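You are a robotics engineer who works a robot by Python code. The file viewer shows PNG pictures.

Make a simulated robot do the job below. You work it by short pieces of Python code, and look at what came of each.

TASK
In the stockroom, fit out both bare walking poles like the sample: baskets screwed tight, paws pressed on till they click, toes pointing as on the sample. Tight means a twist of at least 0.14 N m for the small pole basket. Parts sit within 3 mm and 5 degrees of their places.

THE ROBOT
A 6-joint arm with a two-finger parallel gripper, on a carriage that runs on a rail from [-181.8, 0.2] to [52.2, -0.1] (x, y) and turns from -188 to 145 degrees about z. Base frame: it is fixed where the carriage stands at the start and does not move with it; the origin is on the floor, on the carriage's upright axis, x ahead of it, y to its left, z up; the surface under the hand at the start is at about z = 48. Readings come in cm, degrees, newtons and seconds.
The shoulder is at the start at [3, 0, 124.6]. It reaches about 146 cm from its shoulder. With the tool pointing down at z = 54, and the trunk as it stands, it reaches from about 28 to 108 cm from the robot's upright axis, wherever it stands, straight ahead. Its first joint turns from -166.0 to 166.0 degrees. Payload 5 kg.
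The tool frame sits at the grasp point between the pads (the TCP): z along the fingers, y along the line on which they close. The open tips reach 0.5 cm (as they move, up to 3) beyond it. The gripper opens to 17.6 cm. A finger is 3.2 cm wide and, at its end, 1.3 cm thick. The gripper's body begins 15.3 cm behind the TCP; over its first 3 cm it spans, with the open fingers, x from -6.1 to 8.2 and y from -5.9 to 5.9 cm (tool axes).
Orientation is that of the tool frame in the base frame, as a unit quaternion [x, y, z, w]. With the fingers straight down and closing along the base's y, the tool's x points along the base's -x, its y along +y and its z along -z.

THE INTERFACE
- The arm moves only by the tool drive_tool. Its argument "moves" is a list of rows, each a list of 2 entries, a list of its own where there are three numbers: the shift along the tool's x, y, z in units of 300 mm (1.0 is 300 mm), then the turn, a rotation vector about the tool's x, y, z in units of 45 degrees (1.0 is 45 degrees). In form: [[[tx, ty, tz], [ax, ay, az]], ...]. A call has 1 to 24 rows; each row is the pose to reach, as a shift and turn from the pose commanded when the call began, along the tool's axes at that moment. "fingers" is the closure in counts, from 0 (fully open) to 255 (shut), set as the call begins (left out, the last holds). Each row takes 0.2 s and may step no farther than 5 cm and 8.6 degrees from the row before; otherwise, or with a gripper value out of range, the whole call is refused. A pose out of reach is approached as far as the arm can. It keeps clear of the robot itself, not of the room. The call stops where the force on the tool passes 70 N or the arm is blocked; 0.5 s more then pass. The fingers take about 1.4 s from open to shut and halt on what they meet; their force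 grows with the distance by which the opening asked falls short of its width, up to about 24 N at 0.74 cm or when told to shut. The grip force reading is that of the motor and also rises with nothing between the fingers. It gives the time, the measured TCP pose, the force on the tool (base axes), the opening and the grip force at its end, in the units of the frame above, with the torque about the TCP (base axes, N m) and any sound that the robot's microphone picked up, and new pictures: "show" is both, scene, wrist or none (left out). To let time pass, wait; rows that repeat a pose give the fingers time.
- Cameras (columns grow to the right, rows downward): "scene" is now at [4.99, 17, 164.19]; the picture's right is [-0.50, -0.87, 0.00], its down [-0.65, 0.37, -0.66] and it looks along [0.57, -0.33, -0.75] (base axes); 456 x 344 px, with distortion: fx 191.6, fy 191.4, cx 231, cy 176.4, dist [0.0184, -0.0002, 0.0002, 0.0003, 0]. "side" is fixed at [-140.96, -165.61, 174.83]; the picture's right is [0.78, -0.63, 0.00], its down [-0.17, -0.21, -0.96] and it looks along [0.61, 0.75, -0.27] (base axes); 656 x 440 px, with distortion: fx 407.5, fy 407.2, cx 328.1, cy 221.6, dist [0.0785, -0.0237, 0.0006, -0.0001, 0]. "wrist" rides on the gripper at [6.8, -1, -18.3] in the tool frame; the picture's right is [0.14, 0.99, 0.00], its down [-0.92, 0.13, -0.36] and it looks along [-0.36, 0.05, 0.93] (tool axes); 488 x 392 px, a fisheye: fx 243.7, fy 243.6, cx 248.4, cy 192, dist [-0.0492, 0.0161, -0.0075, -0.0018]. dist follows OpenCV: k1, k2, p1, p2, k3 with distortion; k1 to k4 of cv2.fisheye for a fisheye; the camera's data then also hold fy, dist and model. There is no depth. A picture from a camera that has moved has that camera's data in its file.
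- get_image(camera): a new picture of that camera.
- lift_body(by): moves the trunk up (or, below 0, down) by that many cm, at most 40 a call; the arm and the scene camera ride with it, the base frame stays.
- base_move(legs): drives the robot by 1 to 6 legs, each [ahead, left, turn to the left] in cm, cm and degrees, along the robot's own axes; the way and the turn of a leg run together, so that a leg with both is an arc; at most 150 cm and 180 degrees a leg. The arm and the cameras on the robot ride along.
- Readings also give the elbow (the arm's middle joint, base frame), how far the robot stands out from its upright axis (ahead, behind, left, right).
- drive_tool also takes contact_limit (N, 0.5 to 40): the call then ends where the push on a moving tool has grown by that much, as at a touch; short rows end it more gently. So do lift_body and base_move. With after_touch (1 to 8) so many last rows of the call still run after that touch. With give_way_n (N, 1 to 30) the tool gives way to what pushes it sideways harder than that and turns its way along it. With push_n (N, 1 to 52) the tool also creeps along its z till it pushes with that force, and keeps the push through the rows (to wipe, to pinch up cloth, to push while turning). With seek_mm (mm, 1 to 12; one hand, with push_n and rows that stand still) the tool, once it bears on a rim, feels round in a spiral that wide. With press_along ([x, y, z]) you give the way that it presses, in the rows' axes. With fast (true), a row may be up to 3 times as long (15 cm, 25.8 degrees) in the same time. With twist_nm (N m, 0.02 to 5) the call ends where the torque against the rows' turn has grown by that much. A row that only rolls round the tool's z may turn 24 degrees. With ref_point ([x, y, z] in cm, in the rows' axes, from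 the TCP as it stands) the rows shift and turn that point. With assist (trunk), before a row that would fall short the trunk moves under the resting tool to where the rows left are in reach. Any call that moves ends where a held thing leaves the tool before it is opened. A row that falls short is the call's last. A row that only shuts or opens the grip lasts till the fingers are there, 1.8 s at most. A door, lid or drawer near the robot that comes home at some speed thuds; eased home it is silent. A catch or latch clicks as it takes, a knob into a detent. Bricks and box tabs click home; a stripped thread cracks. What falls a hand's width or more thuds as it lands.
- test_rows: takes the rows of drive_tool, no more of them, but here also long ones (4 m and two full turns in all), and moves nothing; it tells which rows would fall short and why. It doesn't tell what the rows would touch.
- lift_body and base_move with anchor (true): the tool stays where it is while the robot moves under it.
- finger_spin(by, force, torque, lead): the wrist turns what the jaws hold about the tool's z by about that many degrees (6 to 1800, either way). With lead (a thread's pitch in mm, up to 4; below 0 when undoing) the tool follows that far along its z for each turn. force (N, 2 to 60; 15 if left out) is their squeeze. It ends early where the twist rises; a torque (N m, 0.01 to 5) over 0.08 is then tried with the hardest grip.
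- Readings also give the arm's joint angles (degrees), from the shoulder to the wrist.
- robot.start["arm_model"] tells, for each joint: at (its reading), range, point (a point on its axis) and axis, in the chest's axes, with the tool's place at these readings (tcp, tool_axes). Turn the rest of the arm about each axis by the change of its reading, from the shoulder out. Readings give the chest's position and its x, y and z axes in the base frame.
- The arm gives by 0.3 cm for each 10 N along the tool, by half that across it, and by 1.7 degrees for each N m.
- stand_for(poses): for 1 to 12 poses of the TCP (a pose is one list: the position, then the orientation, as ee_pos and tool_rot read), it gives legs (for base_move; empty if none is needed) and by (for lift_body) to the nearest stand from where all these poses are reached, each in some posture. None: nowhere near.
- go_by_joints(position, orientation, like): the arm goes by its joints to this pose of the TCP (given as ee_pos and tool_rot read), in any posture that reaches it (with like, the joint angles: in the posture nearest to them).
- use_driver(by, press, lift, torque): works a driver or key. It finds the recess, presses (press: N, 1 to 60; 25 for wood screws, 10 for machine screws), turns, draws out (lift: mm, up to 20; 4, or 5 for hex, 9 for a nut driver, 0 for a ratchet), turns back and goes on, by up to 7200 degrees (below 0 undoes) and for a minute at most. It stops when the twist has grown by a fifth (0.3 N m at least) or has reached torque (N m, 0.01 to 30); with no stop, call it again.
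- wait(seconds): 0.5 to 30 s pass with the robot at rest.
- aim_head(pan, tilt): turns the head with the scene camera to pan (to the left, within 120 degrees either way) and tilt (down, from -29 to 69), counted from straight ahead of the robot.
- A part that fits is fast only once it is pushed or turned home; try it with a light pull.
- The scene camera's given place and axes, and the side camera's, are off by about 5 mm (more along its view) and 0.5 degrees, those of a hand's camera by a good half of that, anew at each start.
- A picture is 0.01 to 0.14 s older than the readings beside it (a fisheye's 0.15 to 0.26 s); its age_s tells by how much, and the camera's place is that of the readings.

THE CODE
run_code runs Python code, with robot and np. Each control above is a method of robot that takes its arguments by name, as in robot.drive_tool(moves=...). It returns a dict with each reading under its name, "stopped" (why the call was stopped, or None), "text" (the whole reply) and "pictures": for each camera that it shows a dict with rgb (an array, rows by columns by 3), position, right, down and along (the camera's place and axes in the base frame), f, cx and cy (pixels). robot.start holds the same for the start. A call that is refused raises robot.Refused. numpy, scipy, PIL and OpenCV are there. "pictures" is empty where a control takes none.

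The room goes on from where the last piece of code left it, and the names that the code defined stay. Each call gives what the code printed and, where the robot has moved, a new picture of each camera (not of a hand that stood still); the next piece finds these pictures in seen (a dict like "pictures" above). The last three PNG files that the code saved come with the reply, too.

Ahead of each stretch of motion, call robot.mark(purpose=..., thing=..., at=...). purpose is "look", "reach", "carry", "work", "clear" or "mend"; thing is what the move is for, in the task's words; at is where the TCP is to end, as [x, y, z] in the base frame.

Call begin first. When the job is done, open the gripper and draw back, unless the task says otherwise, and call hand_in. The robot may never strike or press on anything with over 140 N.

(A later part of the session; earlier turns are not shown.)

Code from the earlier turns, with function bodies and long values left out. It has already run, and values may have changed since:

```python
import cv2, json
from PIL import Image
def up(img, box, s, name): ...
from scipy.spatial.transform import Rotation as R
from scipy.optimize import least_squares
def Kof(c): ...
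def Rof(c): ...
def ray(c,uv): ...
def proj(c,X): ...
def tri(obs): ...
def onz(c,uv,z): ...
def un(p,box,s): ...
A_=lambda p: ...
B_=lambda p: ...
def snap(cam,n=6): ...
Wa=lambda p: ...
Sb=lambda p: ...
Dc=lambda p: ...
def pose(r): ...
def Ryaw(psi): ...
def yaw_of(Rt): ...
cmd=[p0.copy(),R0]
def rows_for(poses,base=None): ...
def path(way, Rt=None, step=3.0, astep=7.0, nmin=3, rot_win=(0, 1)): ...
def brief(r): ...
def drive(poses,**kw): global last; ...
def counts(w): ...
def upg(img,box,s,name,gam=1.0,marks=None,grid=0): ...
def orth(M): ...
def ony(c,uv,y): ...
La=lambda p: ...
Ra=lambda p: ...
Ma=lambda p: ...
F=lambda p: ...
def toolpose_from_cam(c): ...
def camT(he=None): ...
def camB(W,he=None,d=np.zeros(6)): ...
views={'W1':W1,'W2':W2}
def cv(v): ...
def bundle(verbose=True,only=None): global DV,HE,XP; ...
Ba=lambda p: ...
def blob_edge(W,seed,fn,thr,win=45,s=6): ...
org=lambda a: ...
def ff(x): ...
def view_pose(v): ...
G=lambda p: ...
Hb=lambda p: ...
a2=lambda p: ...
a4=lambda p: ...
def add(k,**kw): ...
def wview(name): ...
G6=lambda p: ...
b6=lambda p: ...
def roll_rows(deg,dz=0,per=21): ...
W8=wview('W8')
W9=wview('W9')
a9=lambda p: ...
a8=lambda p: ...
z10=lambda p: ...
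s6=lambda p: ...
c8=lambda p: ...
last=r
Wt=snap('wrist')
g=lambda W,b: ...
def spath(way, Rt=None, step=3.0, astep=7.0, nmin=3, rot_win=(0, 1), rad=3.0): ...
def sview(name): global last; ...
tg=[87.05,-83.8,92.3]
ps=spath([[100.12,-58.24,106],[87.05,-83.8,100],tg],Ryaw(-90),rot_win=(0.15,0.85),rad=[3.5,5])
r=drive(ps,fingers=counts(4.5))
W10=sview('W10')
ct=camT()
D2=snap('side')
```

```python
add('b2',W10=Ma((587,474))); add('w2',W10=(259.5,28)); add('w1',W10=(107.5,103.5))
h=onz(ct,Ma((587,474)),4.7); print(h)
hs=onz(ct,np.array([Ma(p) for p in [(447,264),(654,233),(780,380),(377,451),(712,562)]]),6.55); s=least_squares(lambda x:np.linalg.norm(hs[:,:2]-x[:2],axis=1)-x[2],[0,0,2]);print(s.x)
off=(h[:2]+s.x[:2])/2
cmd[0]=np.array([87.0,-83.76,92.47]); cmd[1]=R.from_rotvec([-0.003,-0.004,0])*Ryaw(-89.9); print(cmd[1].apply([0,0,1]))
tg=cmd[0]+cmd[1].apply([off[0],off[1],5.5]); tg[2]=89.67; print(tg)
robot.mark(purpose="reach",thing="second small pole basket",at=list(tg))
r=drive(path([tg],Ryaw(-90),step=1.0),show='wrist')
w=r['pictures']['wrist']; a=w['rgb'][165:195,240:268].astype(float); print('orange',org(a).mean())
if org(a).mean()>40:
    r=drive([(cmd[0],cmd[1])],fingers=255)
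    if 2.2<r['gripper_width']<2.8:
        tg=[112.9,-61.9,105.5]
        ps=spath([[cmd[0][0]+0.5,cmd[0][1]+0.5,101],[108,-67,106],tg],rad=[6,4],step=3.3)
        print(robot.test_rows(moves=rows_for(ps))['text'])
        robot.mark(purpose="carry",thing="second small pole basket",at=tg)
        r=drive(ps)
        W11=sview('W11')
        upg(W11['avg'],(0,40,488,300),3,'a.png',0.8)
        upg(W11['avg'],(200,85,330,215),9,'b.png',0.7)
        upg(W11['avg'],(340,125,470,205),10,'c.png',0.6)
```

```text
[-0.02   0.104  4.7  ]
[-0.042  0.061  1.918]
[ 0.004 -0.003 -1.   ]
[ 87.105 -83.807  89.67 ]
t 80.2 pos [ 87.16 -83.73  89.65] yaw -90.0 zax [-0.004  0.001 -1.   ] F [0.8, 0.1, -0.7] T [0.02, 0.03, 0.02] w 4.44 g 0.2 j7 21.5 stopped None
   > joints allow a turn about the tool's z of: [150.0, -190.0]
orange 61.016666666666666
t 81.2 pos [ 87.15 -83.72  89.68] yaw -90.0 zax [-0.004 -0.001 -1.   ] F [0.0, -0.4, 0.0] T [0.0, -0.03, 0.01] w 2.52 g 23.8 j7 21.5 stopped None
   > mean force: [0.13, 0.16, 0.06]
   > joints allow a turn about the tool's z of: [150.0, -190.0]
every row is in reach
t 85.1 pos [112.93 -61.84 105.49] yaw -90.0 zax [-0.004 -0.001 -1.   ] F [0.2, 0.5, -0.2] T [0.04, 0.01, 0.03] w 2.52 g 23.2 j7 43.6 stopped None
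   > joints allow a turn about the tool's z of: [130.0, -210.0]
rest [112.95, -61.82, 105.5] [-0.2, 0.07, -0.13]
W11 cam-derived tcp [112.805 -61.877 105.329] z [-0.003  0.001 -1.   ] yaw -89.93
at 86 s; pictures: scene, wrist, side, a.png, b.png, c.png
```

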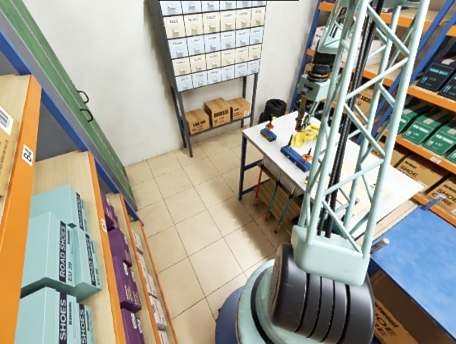

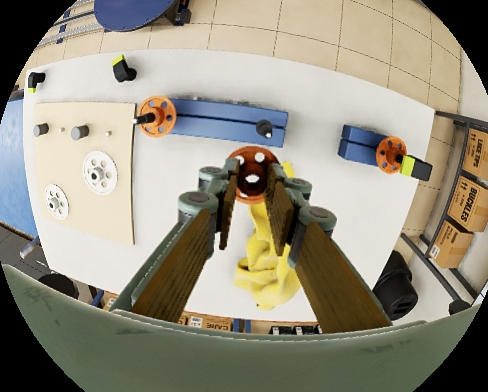

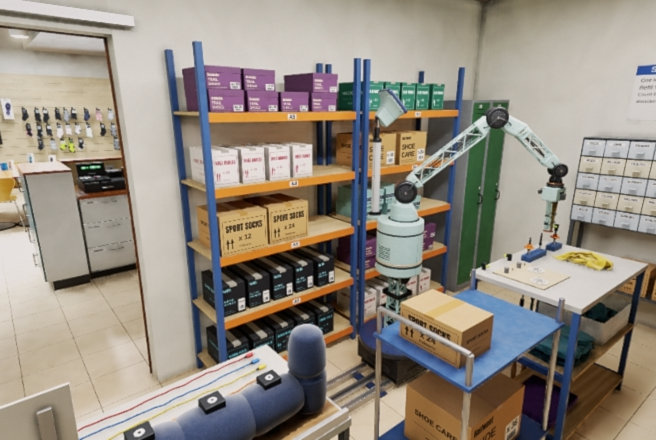

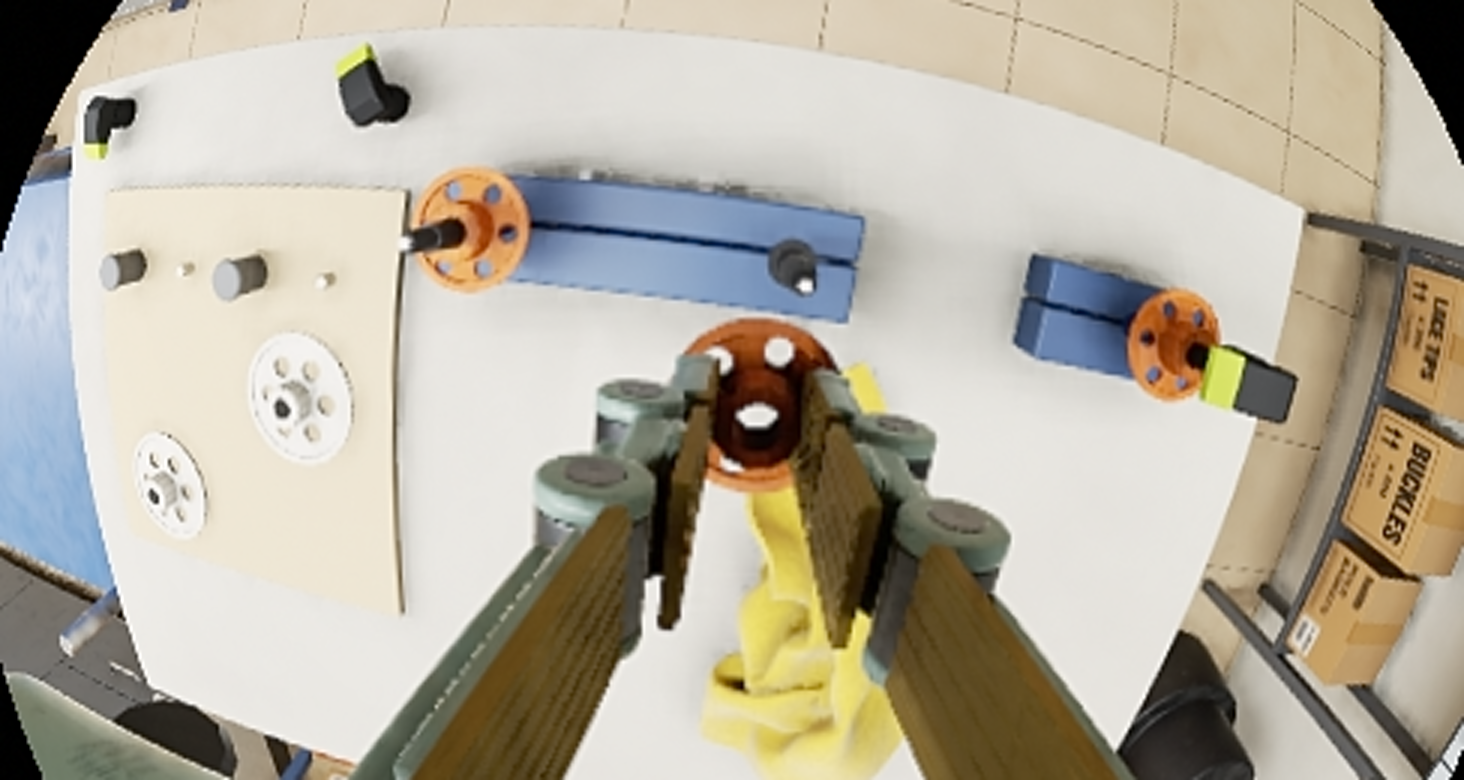

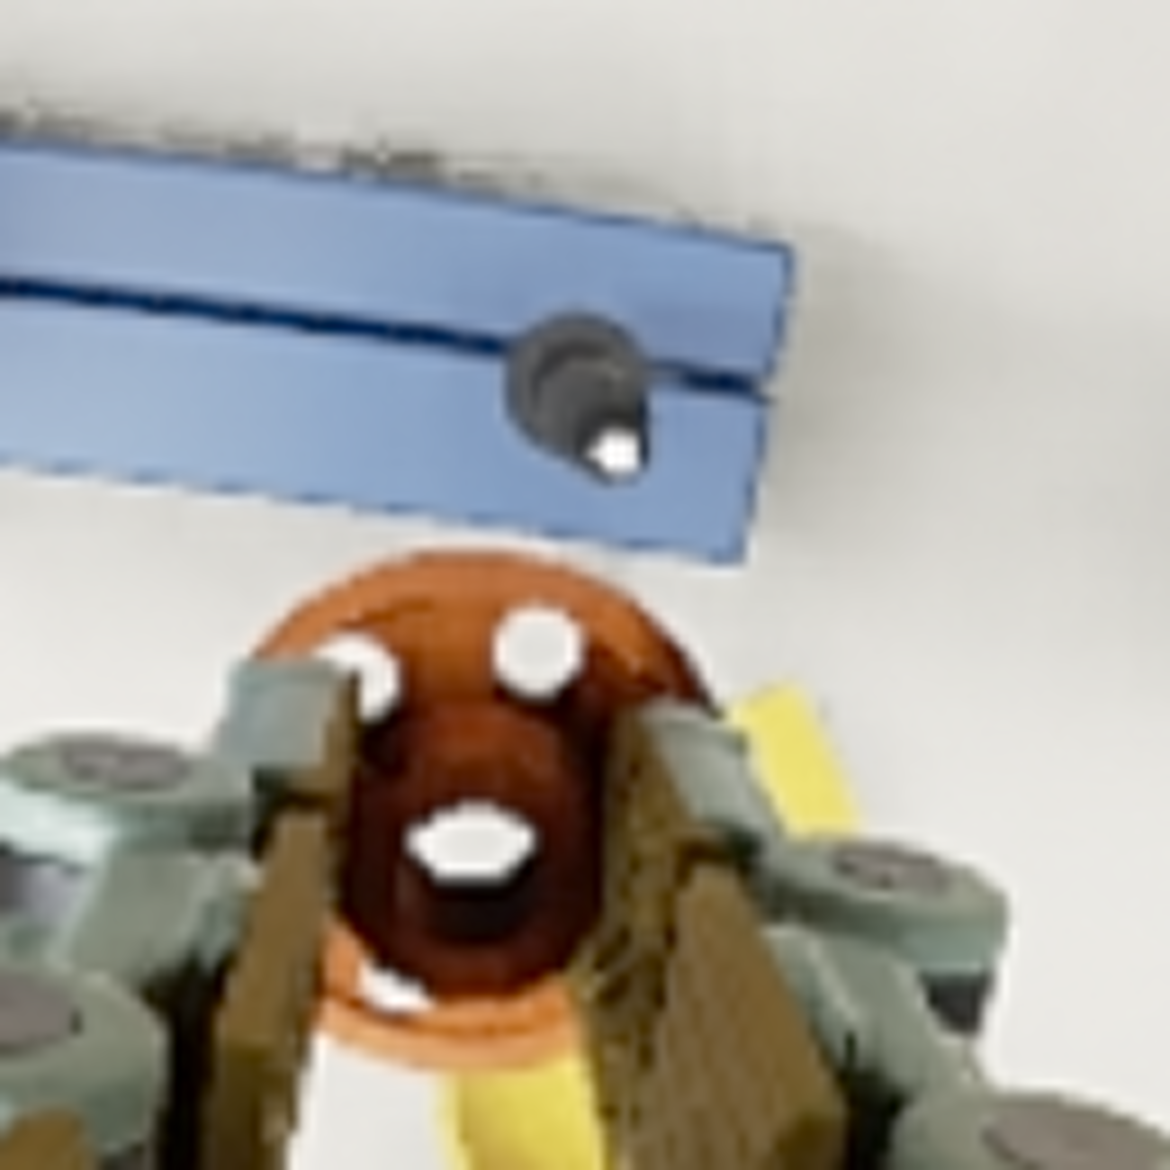

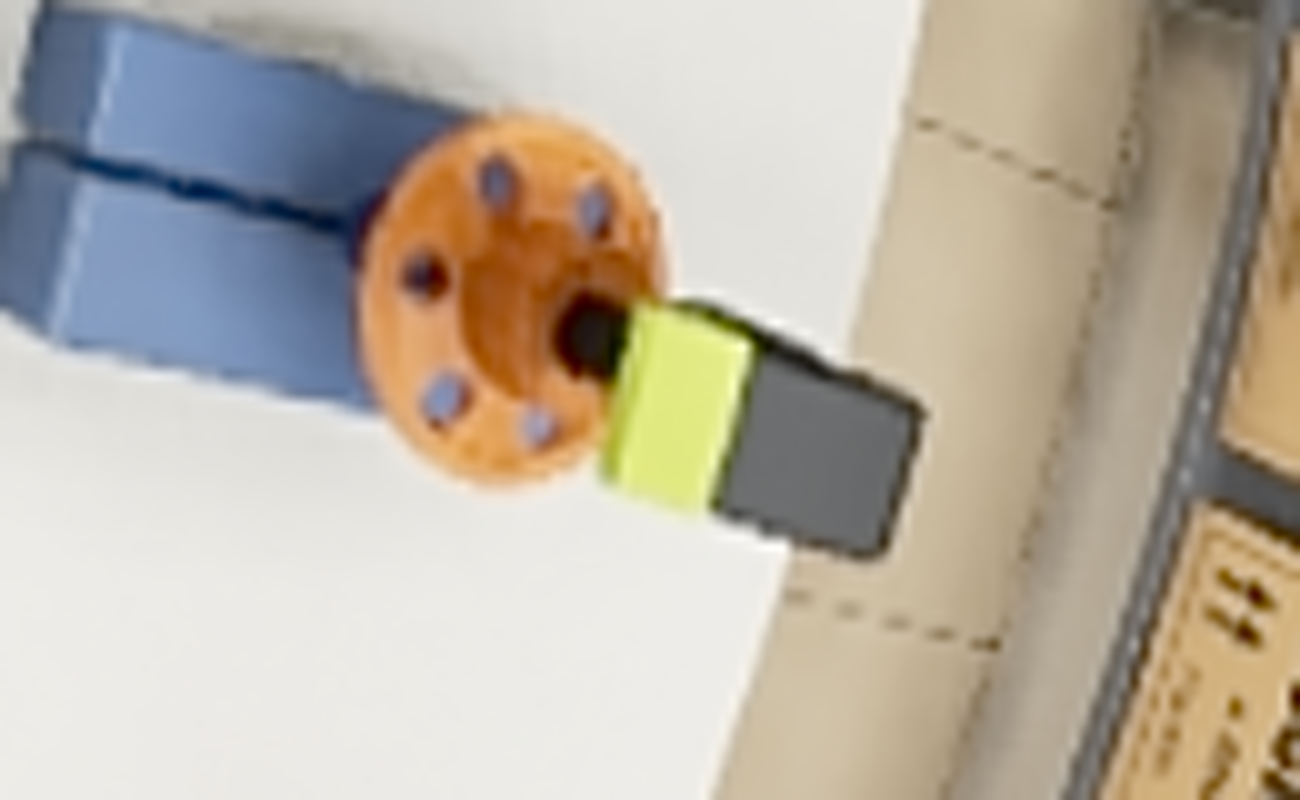

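```python
G11=lambda p:un(p,(0,40),3); s11=lambda p:un(p,(340,125),10)
add('tipB',W11=b6((616,452))); add('colB',W11=b6((577,382))); add('blk4',W11=b6((796,248))); add('blk5',W11=b6((744,566)),W8=c8((546,99)),W6=s6((211,349)))
add('tipA',W11=G11((405,243))); add('w2',W11=G11((283,408))); add('w1',W11=G11((154,496))); add('board3',W11=G11((400,614))); add('boardc',W11=G11((405,191))); add('cap2',W11=G11((226,280)))
add('sblk1',W11=s11((117,18)),W6=s6((727,174))); add('sblk2',W11=s11((50,342)),W6=s6((650,447)))
for k,a,b in [('sh1',(424,273),(974,413)),('sh2',(497,180),(1027,333)),('sh3',(595,207),(1087,350)),('sh4',(445,398),(982,513)),('sh5',(540,428),(1030,532))]: add(k,W11=s11(a),W6=s6(b))
add('st1',W11=s11((756,345)),W6=s6((1289,511))); add('st2',W11=s11((708,516)),W6=s6((1246,647)))
add('st3',W11=s11((925,410)),W6=s6((1374,545))); add('st4',W11=s11((884,560)),W6=s6((1337,665)))
bundle(only=('s','col','tip','blk'))
c=cv('W11')
def fitc(Q):
    s=least_squares(lambda x:np.linalg.norm(Q[:,:2]-x[:2],axis=1)-x[2],[*Q[:,:2].mean(0),2]); return s.x
print('sample holes',fitc(np.array([XP['sh%d'%i] for i in range(1,6)])))
upg(W11['avg'],(125,85,190,145),16,'a.png',0.7)
ct=camT(); h2=onz(ct,b6((472,842)),2.9); print(h2)
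pv,Rv=view_pose('W11'); print(pv,Rv.apply([0,0,1]))
```

```text
HE [-0.238 -0.333  0.616 -0.149 -0.114 -0.151] sd [0.037 0.035 0.087 0.072 0.088 0.066] hw 1.5729653774672725
W1 [ 0.002 -0.009 -0.05  -0.03   0.079  0.042] {'cap1': (-0.1, 0.6), 'boardc': (-0.6, -1.0), 'blkc': (0.8, -0.2), 'blkc2': (0.3, 0.6)}
W2 [-0.077 -0.043  0.054 -0.174 -0.211  0.134] {'cap1': (-0.9, -0.1), 'boardc': (0.1, 1.0), 'post': (0.5, -0.1), 'tc': (-0.2, 0.6), 'blk4': (0.5, -0.3)}
W3 [-0.006  0.009  0.092 -0.021 -0.038 -0.049] {'blkc': (-0.5, 0.5), 'blkc2': (0.2, 0.9), 'p2a': (-0.2, -0.7), 'p2c': (1.8, 0.2)}
W4 [ 0.053 -0.049  0.026 -0.025  0.024 -0.036] {'p2b': (0.6, 0.1)}
W5 [ 0.012  0.075 -0.072  0.042  0.011  0.061] {'cap1': (0.2, 0.7), 'p2b': (0.5, -0.2)}
W6 [-0.02   0.006 -0.013  0.007  0.203 -0.051] {'boardc': (-0.7, -0.1), 'tc': (0.0, -0.5), 'blkc2': (-0.5, 0.4), 'st2': (0.1, -0.5)}
W7 [-0.093  0.017 -0.032  0.092 -0.022 -0.076] {'tc': (0.2, -0.5), 'blkc2': (0.0, -0.7), 'p2b': (-1.1, 0.0)}
W8 [ 0.07   0.027  0.012 -0.076 -0.071  4.757] {'board3': (-0.5, 0.1)}
W9 [ 0.012 -0.021  0.009 -0.157  0.033 -0.203] {'blkc': (0.5, 0.0), 'blkc2': (-0.2, 1.7), 'p2b': (-0.6, 0.4)}
W10 [-0.024  0.031 -0.022  0.006 -0.017  0.011] {}
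W11 [ 0.044 -0.032  0.011 -0.06  -0.03  -0.005] {}
w 17.6 tipz 0.44 [ 0.7 -0.3 -0.   0.3  0.2  0.2  0.  -0.1]
w 4.52 tipz 3.0 [ 1.6  0.1  0.3  0.1  0.1 -0.  -0.2  0.2]
blkc [ 96.549 -61.092  88.201] [0.046 0.047 0.122]
blkc2 [ 96.504 -55.867  88.093] [0.043 0.04  0.108]
blk3 [ 96.477 -55.86   84.911] [0.105 0.069 0.157]
blk4 [117.307 -55.891  88.155] [0.068 0.045 0.126]
slot [ 96.574 -58.271  88.017] [0.053 0.046 0.111]
colA [ 99.939 -58.165  92.661] [0.055 0.047 0.108]
colB [113.882 -58.226  92.632] [0.054 0.04  0.115]
stepA [100.219 -58.396  97.209] [0.466 0.312 0.285]
tipA [ 99.968 -58.221  99.398] [0.031 0.028 0.099]
tipB [113.921 -58.252  99.596] [0.064 0.039 0.124]
blk5 [117.377 -61.197  88.129] [0.102 0.058 0.255]
sblk1 [127.226 -55.92   88.668] [0.213 0.07  0.352]
sblk2 [127.513 -61.152  88.153] [0.222 0.093 0.367]
sh1 [130.846 -58.203  93.248] [0.276 0.077 0.351]
sh2 [131.74  -56.603  93.256] [0.292 0.071 0.358]
sh3 [133.602 -56.538  93.323] [0.339 0.075 0.387]
sh4 [131.565 -59.823  93.544] [0.292 0.088 0.357]
sh5 [133.875 -60.008  92.962] [0.345 0.095 0.394]
st1 [130.625 -57.183 101.207] [0.289 0.066 0.288]
st2 [130.664 -59.277 101.149] [0.299 0.086 0.299]
st3 [133.85  -57.27  101.185] [0.392 0.075 0.341]
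st4 [133.91  -59.217 101.16 ] [0.384 0.088 0.332]
sample holes [132.811 -58.314   1.978]
[-0.004 -0.017  2.9  ]
[112.848 -61.91  105.34 ] [-0.002  0.    -1.   ]
at 86 s; pictures: a.png
```

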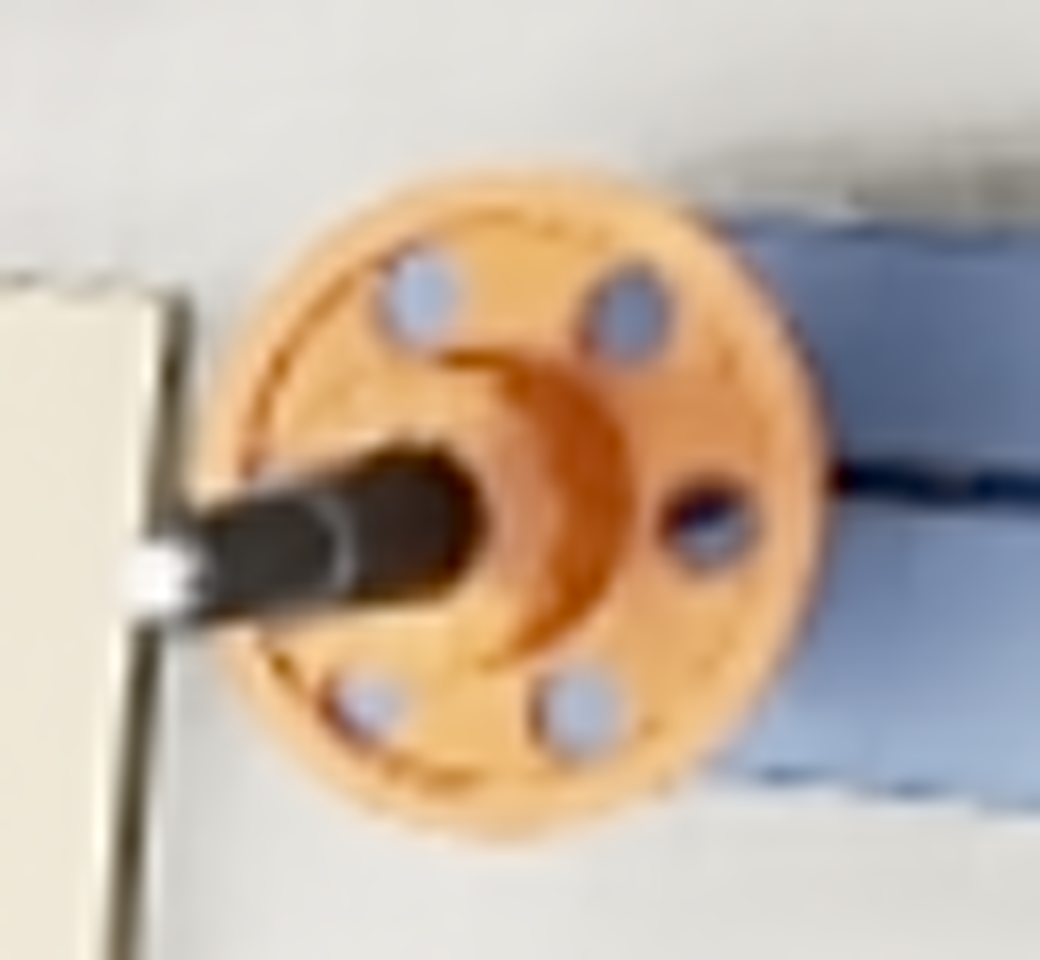

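```python
uv=np.array([un(p,(125,85),16) for p in [(416,298),(627,312),(709,522),(578,711),(362,703)]])
for z in(92.7,93.0,93.3): print(z,fitc(onz(cv('W11'),uv,z)))
hole=pv+Rv.apply(h2); dxy=(XP['tipB']+XP['colB'])[:2]/2-hole[:2]
B_cmd=cmd[0][:2]+dxy; print(B_cmd)
cmd[1]=R.from_rotvec([0,0.002,0])*Ryaw(-90); print(cmd[1].apply([0,0,1]))
robot.mark(purpose="carry",thing="second small pole basket",at=[*B_cmd,97.5])
r=drive(path([[*B_cmd,105.3],[*B_cmd,104.0]],Ryaw(-90),step=1.5))
r=drive(path([[*B_cmd,96.4]],step=0.7),contact_limit=4)
W12=sview('W12')
upg(W12['avg'],(200,130,310,240),10,'a.png',0.6,marks=proj(ct,np.array([[0,0,1.85],[0,0,cmd[0][2]-99.4]])))
```

```text
92.7 [ 99.726 -58.312   1.952]
93.0 [ 99.843 -58.282   1.932]
93.3 [ 99.96  -58.252   1.913]
[113.977 -58.225]
[-0.002  0.    -1.   ]
t 86.8 pos [113.93 -58.12 104.01] yaw -90.0 zax [ 0.     0.003 -1.   ] F [0.3, 0.6, -1.0] T [0.02, -0.03, 0.01] w 2.52 g 23.7 j7 45.4 stopped None
   > joints allow a turn about the tool's z of: [120.0, -210.0]
t 90.4 pos [114.06 -57.99  97.6 ] yaw -90.0 zax [ 0.003  0.006 -1.   ] F [1.2, -0.2, 1.4] T [-0.01, 0.03, 0.01] w 2.52 g 23.6 j7 45.3 stopped stopped in row 13: the force on the tool changed by as much as was asked; the commanded pose now lies on the row's line, as far along as the tool got
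   > joints allow a turn about the tool's z of: [120.0, -210.0]
   > stopped in row 13: the force on the tool changed by as much as was asked; the commanded pose now lies on the row's line, as far along as the tool got
rest [114.06, -57.99, 97.6] [0.95, 0.38, 0.33]
W12 cam-derived tcp [114.002 -58.326  97.603] z [ 0.001  0.006 -1.   ] yaw -89.92
at 91 s; pictures: scene, wrist, side, a.png
```

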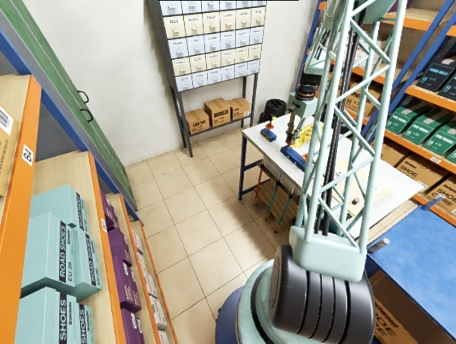

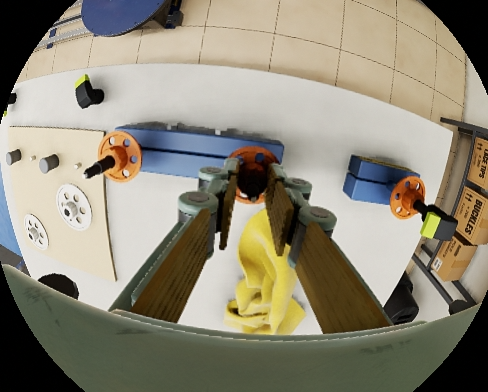

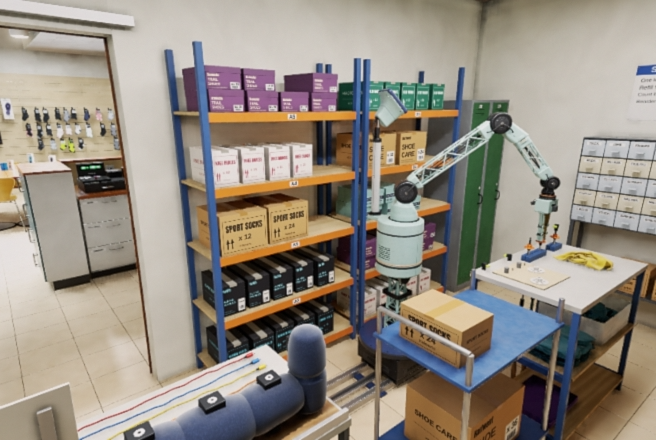

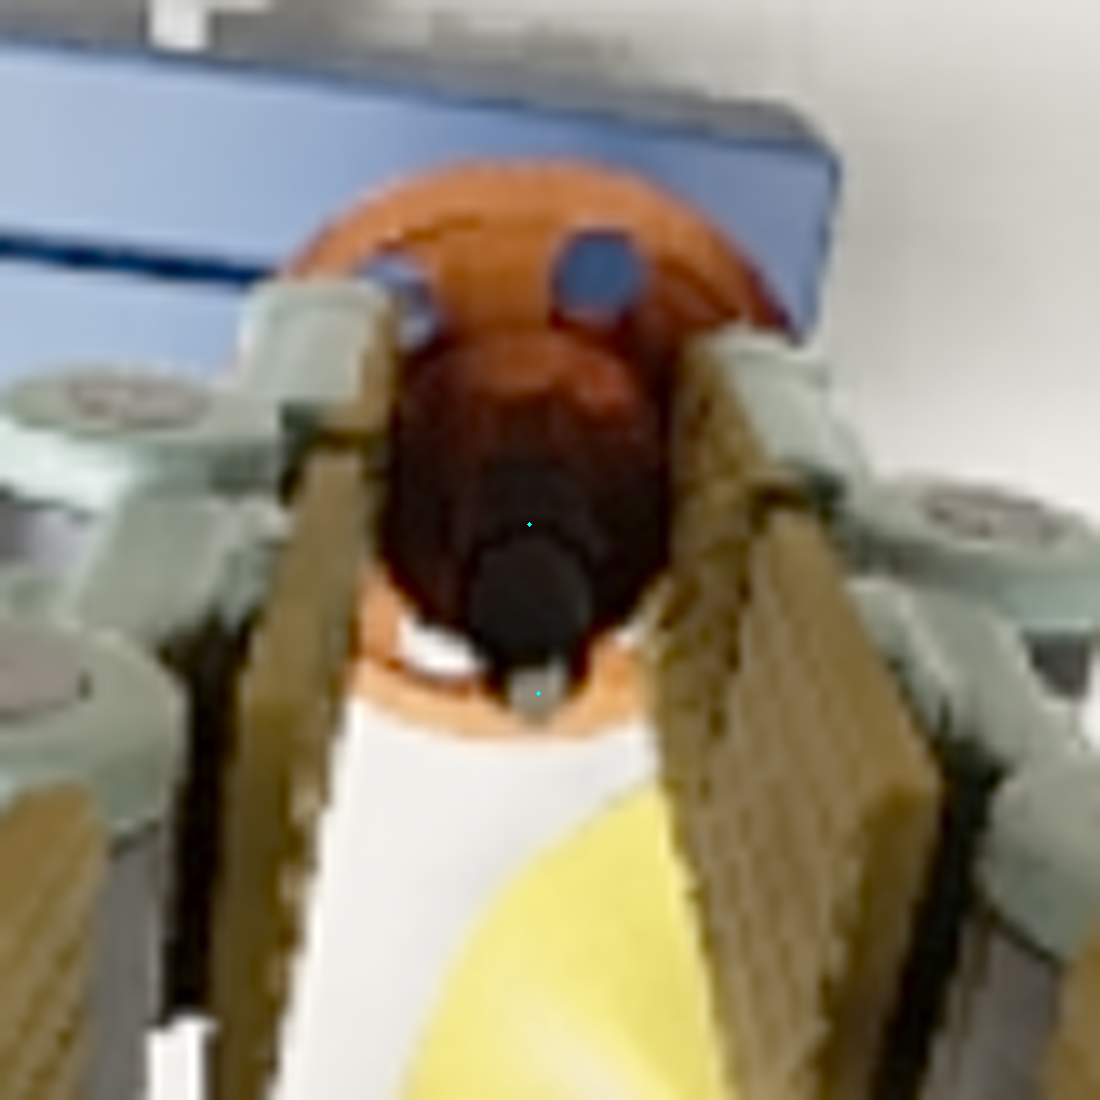

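```python
robot.mark(purpose="work",thing="second small pole basket",at=[*B_cmd,96.7])
r=robot.finger_spin(by=1440,force=20,torque=0.19,lead=3); last=r; brief(r)
cmd[0],cmd[1]=pose(r)
W13=sview('W13')
upg(W13['avg'],(200,130,310,240),10,'a.png',0.6,marks=proj(ct,np.array([[0,0,1.85],[0,0,cmd[0][2]-99.4]])))
upg(Wt['avg'],(200,130,310,240),10,'b.png',0.6,marks=proj(ct,np.array([[0,0,1.85],[0,0,96.5-99.4]])))
upg(W12['avg'],(0,40,488,300),3,'c.png',0.8)
```

```text
t 144.2 pos [114.17 -58.2   96.79] yaw -18.5 zax [ 0.007  0.005 -1.   ] F [-0.2, 0.0, -0.1] T [-0.02, 0.01, 0.01] w 3.82 g 0.0 j7 -26.4 stopped the twist at the wrist rose to the torque asked for
   > mean force: [-0.21, -0.22, -0.08]
   > fingers rolled: 1067.0
   > strokes: 9
   > stopped: the twist at the wrist rose to the torque asked for
rest [114.17, -58.2, 96.78] [-0.03, -0.08, 0.03]
W13 cam-derived tcp [114.047 -58.057  96.698] z [ 0.007  0.005 -1.   ] yaw -18.74
at 145 s; pictures: scene, wrist, side, a.png, b.png, c.png
```

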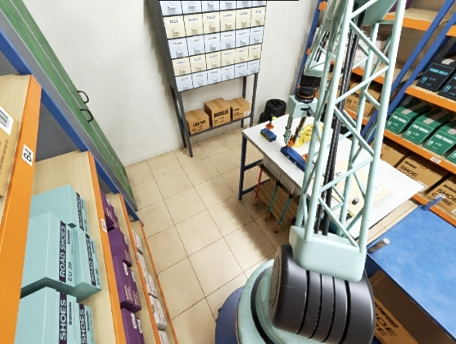

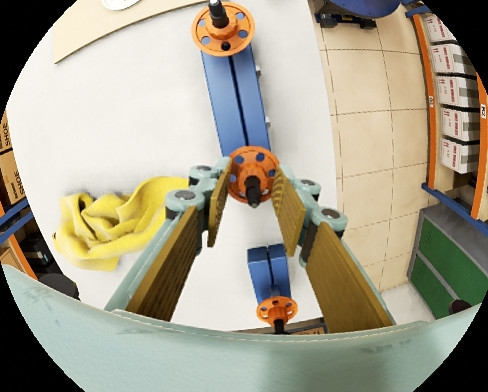

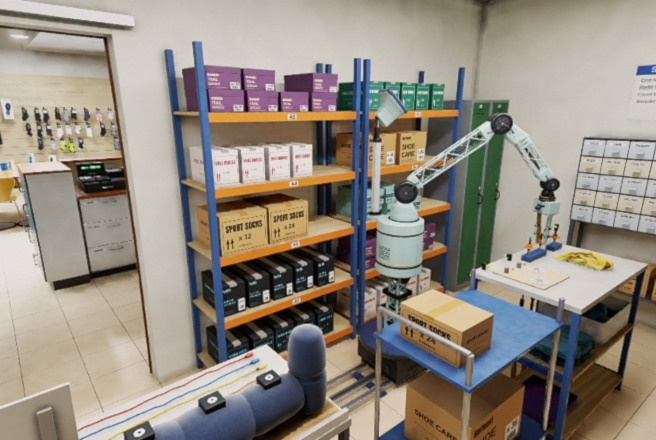

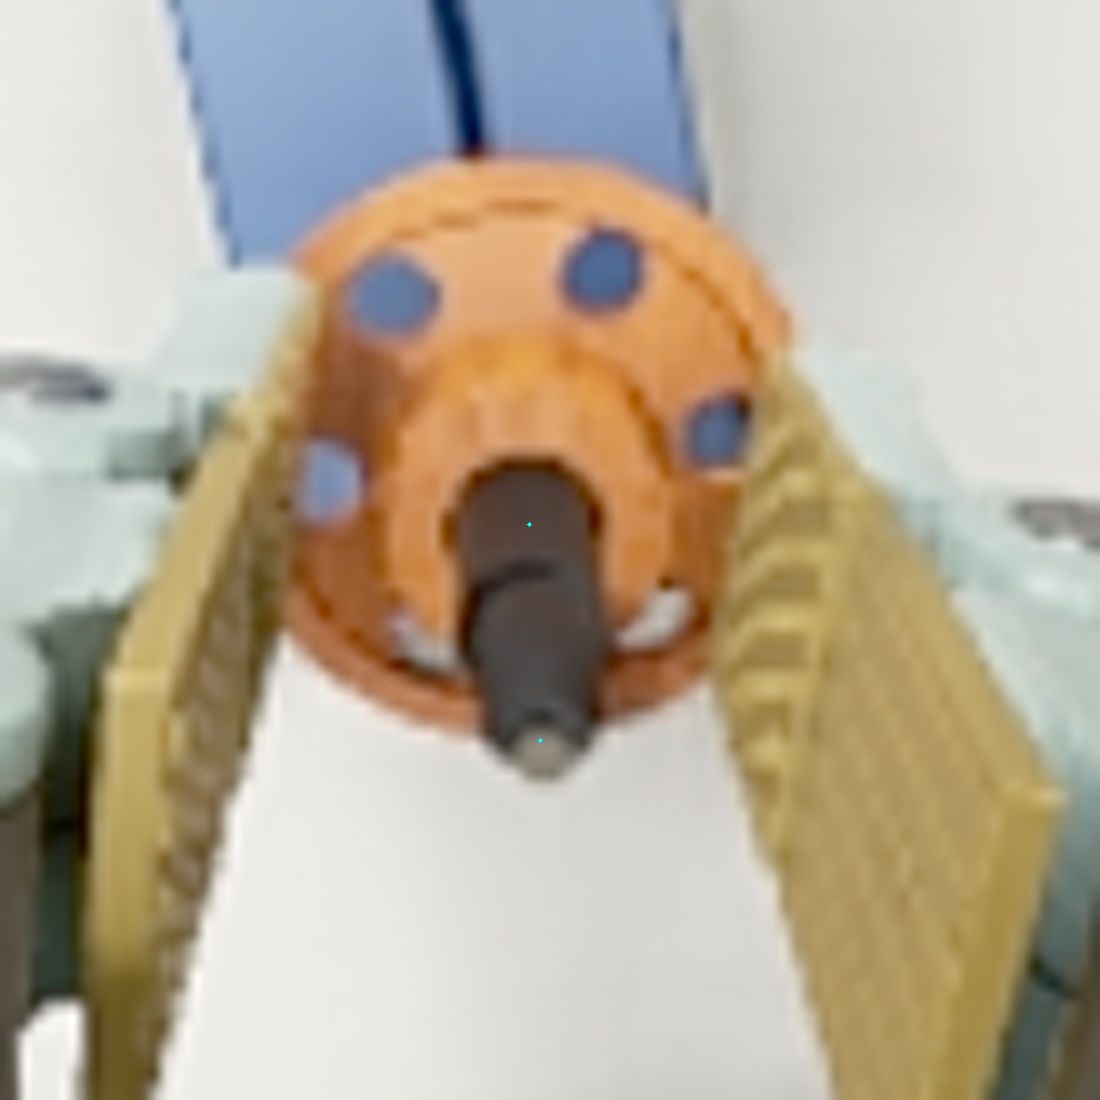

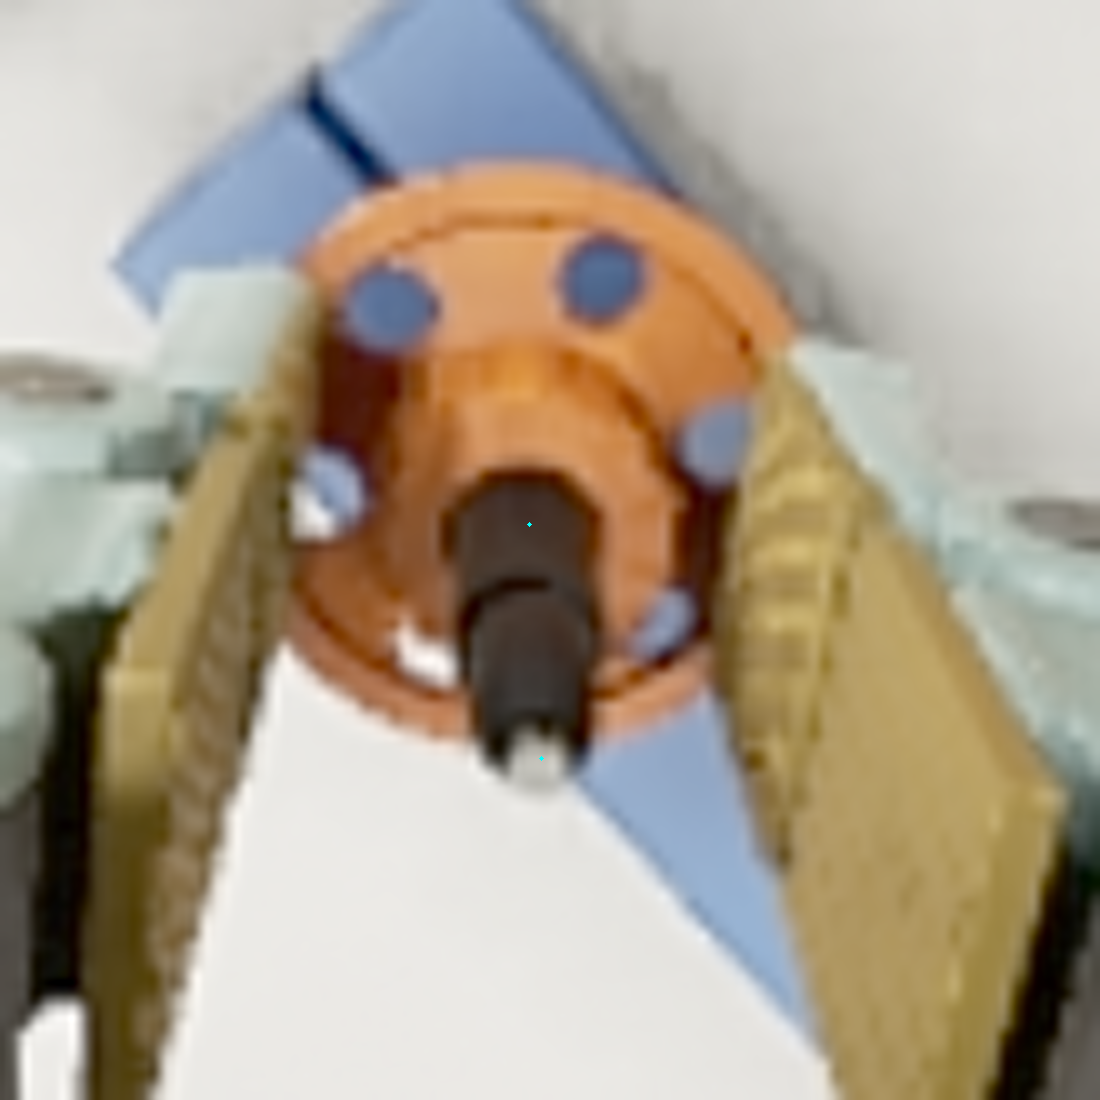

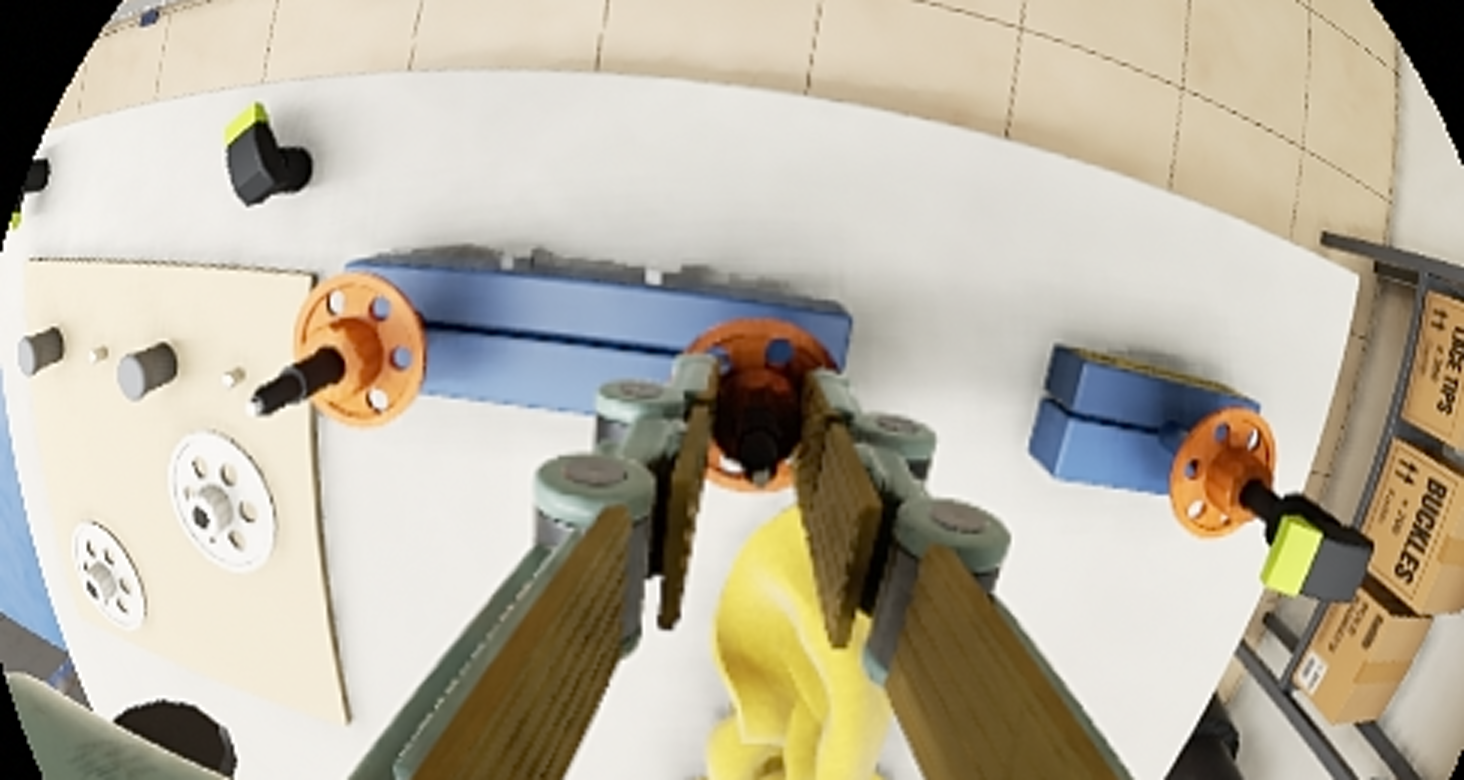

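```python
add('tipB',W12=z10((537,690)),W13=z10((541,750)))
add('w2',W12=G11((202,518))); add('w1',W12=G11((93,587))); add('board3',W12=G11((346,724)),W13=(57,63)); add('tipA',W12=G11((251,409))); add('cap2',W12=G11((130,377))); add('blk4',W12=z10((841,163)))
add('sblk1',W12=G11((1083,360))); add('sblk2',W12=G11((1053,479)))
for k,p in [('sh1',(1192,469)),('sh2',(1221,433)),('sh3',(1253,442)),('sh4',(1195,514)),('st1',(1324,536)),('st2',(1297,597))]: add(k,W12=G11(p))
for k,a,b in [('ah1',(416,298),(336,302)),('ah2',(627,312),(380,307)),('ah3',(709,522),(401,356)),('ah4',(578,711),(376,401))]: add(k,W11=un(a,(125,85),16),W12=G11(b))
bundle(verbose=False,only=('s','ah','tip','p2'))
def vcam(c,X,f=1500,n=240):
    d=np.array(X,float)-c['position']; D=np.linalg.norm(d); d/=D
    rr=np.array(c['right'])-d*np.dot(c['right'],d); rr/=np.linalg.norm(rr); dn=np.cross(d,rr)
    return dict(position=c['position'],right=rr,down=dn,along=d,f=D*n/7.5,fy=D*n/7.5,cx=(n-1)/2,cy=(n-1)/2,dist=np.zeros(5),model='radial',n=n)
def vimg(v,X,n=360):
    c=cv(v); vc=vcam(c,X,n=n); u,w=np.meshgrid(np.arange(n),np.arange(n))
    d=((u.ravel()-vc['cx'])/vc['f'])[:,None]*vc['right']+((w.ravel()-vc['cy'])/vc['f'])[:,None]*vc['down']+vc['along']
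    uv=proj(c,c['position']+d).astype(np.float32)
    return vc,cv2.remap(views[v]['avg'].astype(np.float32),uv[:,0].reshape(n,n),uv[:,1].reshape(n,n),cv2.INTER_CUBIC)
def sheet(ims,name,cols=4,gam=0.5):
    ims=[np.uint8(255*(np.clip(i,0,255)/255)**gam) for i in ims]
    while len(ims)%cols: ims.append(ims[0]*0)
    Image.fromarray(np.vstack([np.hstack(ims[i:i+cols]) for i in range(0,len(ims),cols)])).save(name)
V2={v:vimg(v,[90.8,-51.4,86.8]) for v in('W1','W2','W3','W5','W6','W7','W9','W12')}
V1={v:vimg(v,[66.3,-50.6,86.8]) for v in('W1','W2','W3','W4','W5','W6','W7','W11')}
sheet([i for _,i in V2.values()],'a.png'); sheet([i for _,i in V1.values()],'b.png')
```

```text
HE [-0.249 -0.346  0.588 -0.15  -0.037 -0.165] sd [0.036 0.033 0.087 0.069 0.085 0.063] hw 1.575229821286276
slot [ 96.572 -58.251  88.023] [0.052 0.045 0.111]
p2a [ 90.383 -48.574  87.469] [0.038 0.033 0.106]
p2b [ 90.989 -49.642  88.203] [0.049 0.034 0.112]
p2c [ 89.149 -50.657  88.234] [0.037 0.033 0.107]
stepA [100.224 -58.39   97.216] [0.467 0.313 0.286]
p2d [ 90.772 -53.185  88.512] [0.125 0.088 0.189]
tipA [ 99.961 -58.212  99.443] [0.028 0.028 0.097]
tipB [113.969 -58.215  99.545] [0.042 0.036 0.112]
sblk1 [127.288 -55.843  88.531] [0.206 0.072 0.373]
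sblk2 [127.431 -61.106  88.339] [0.17  0.09  0.299]
sh1 [130.796 -58.169  93.352] [0.218 0.074 0.28 ]
sh2 [131.731 -56.565  93.324] [0.239 0.066 0.293]
sh3 [133.347 -56.526  93.665] [0.273 0.07  0.309]
sh4 [131.377 -59.777  93.802] [0.225 0.085 0.277]
sh5 [133.83  -59.966  93.058] [0.33  0.092 0.377]
st1 [130.623 -57.149 101.269] [0.201 0.062 0.196]
st2 [130.642 -59.245 101.214] [0.201 0.08  0.195]
st3 [133.783 -57.242 101.282] [0.375 0.073 0.328]
st4 [133.842 -59.183 101.256] [0.365 0.085 0.317]
ah1 [ 98.928 -56.577  92.769] [0.173 0.062 0.334]
ah2 [100.876 -56.61   92.893] [0.151 0.062 0.336]
ah3 [101.739 -58.282  92.83 ] [0.136 0.077 0.327]
ah4 [100.899 -59.867  93.245] [0.143 0.092 0.315]
at 145 s; pictures: a.png, b.png
```

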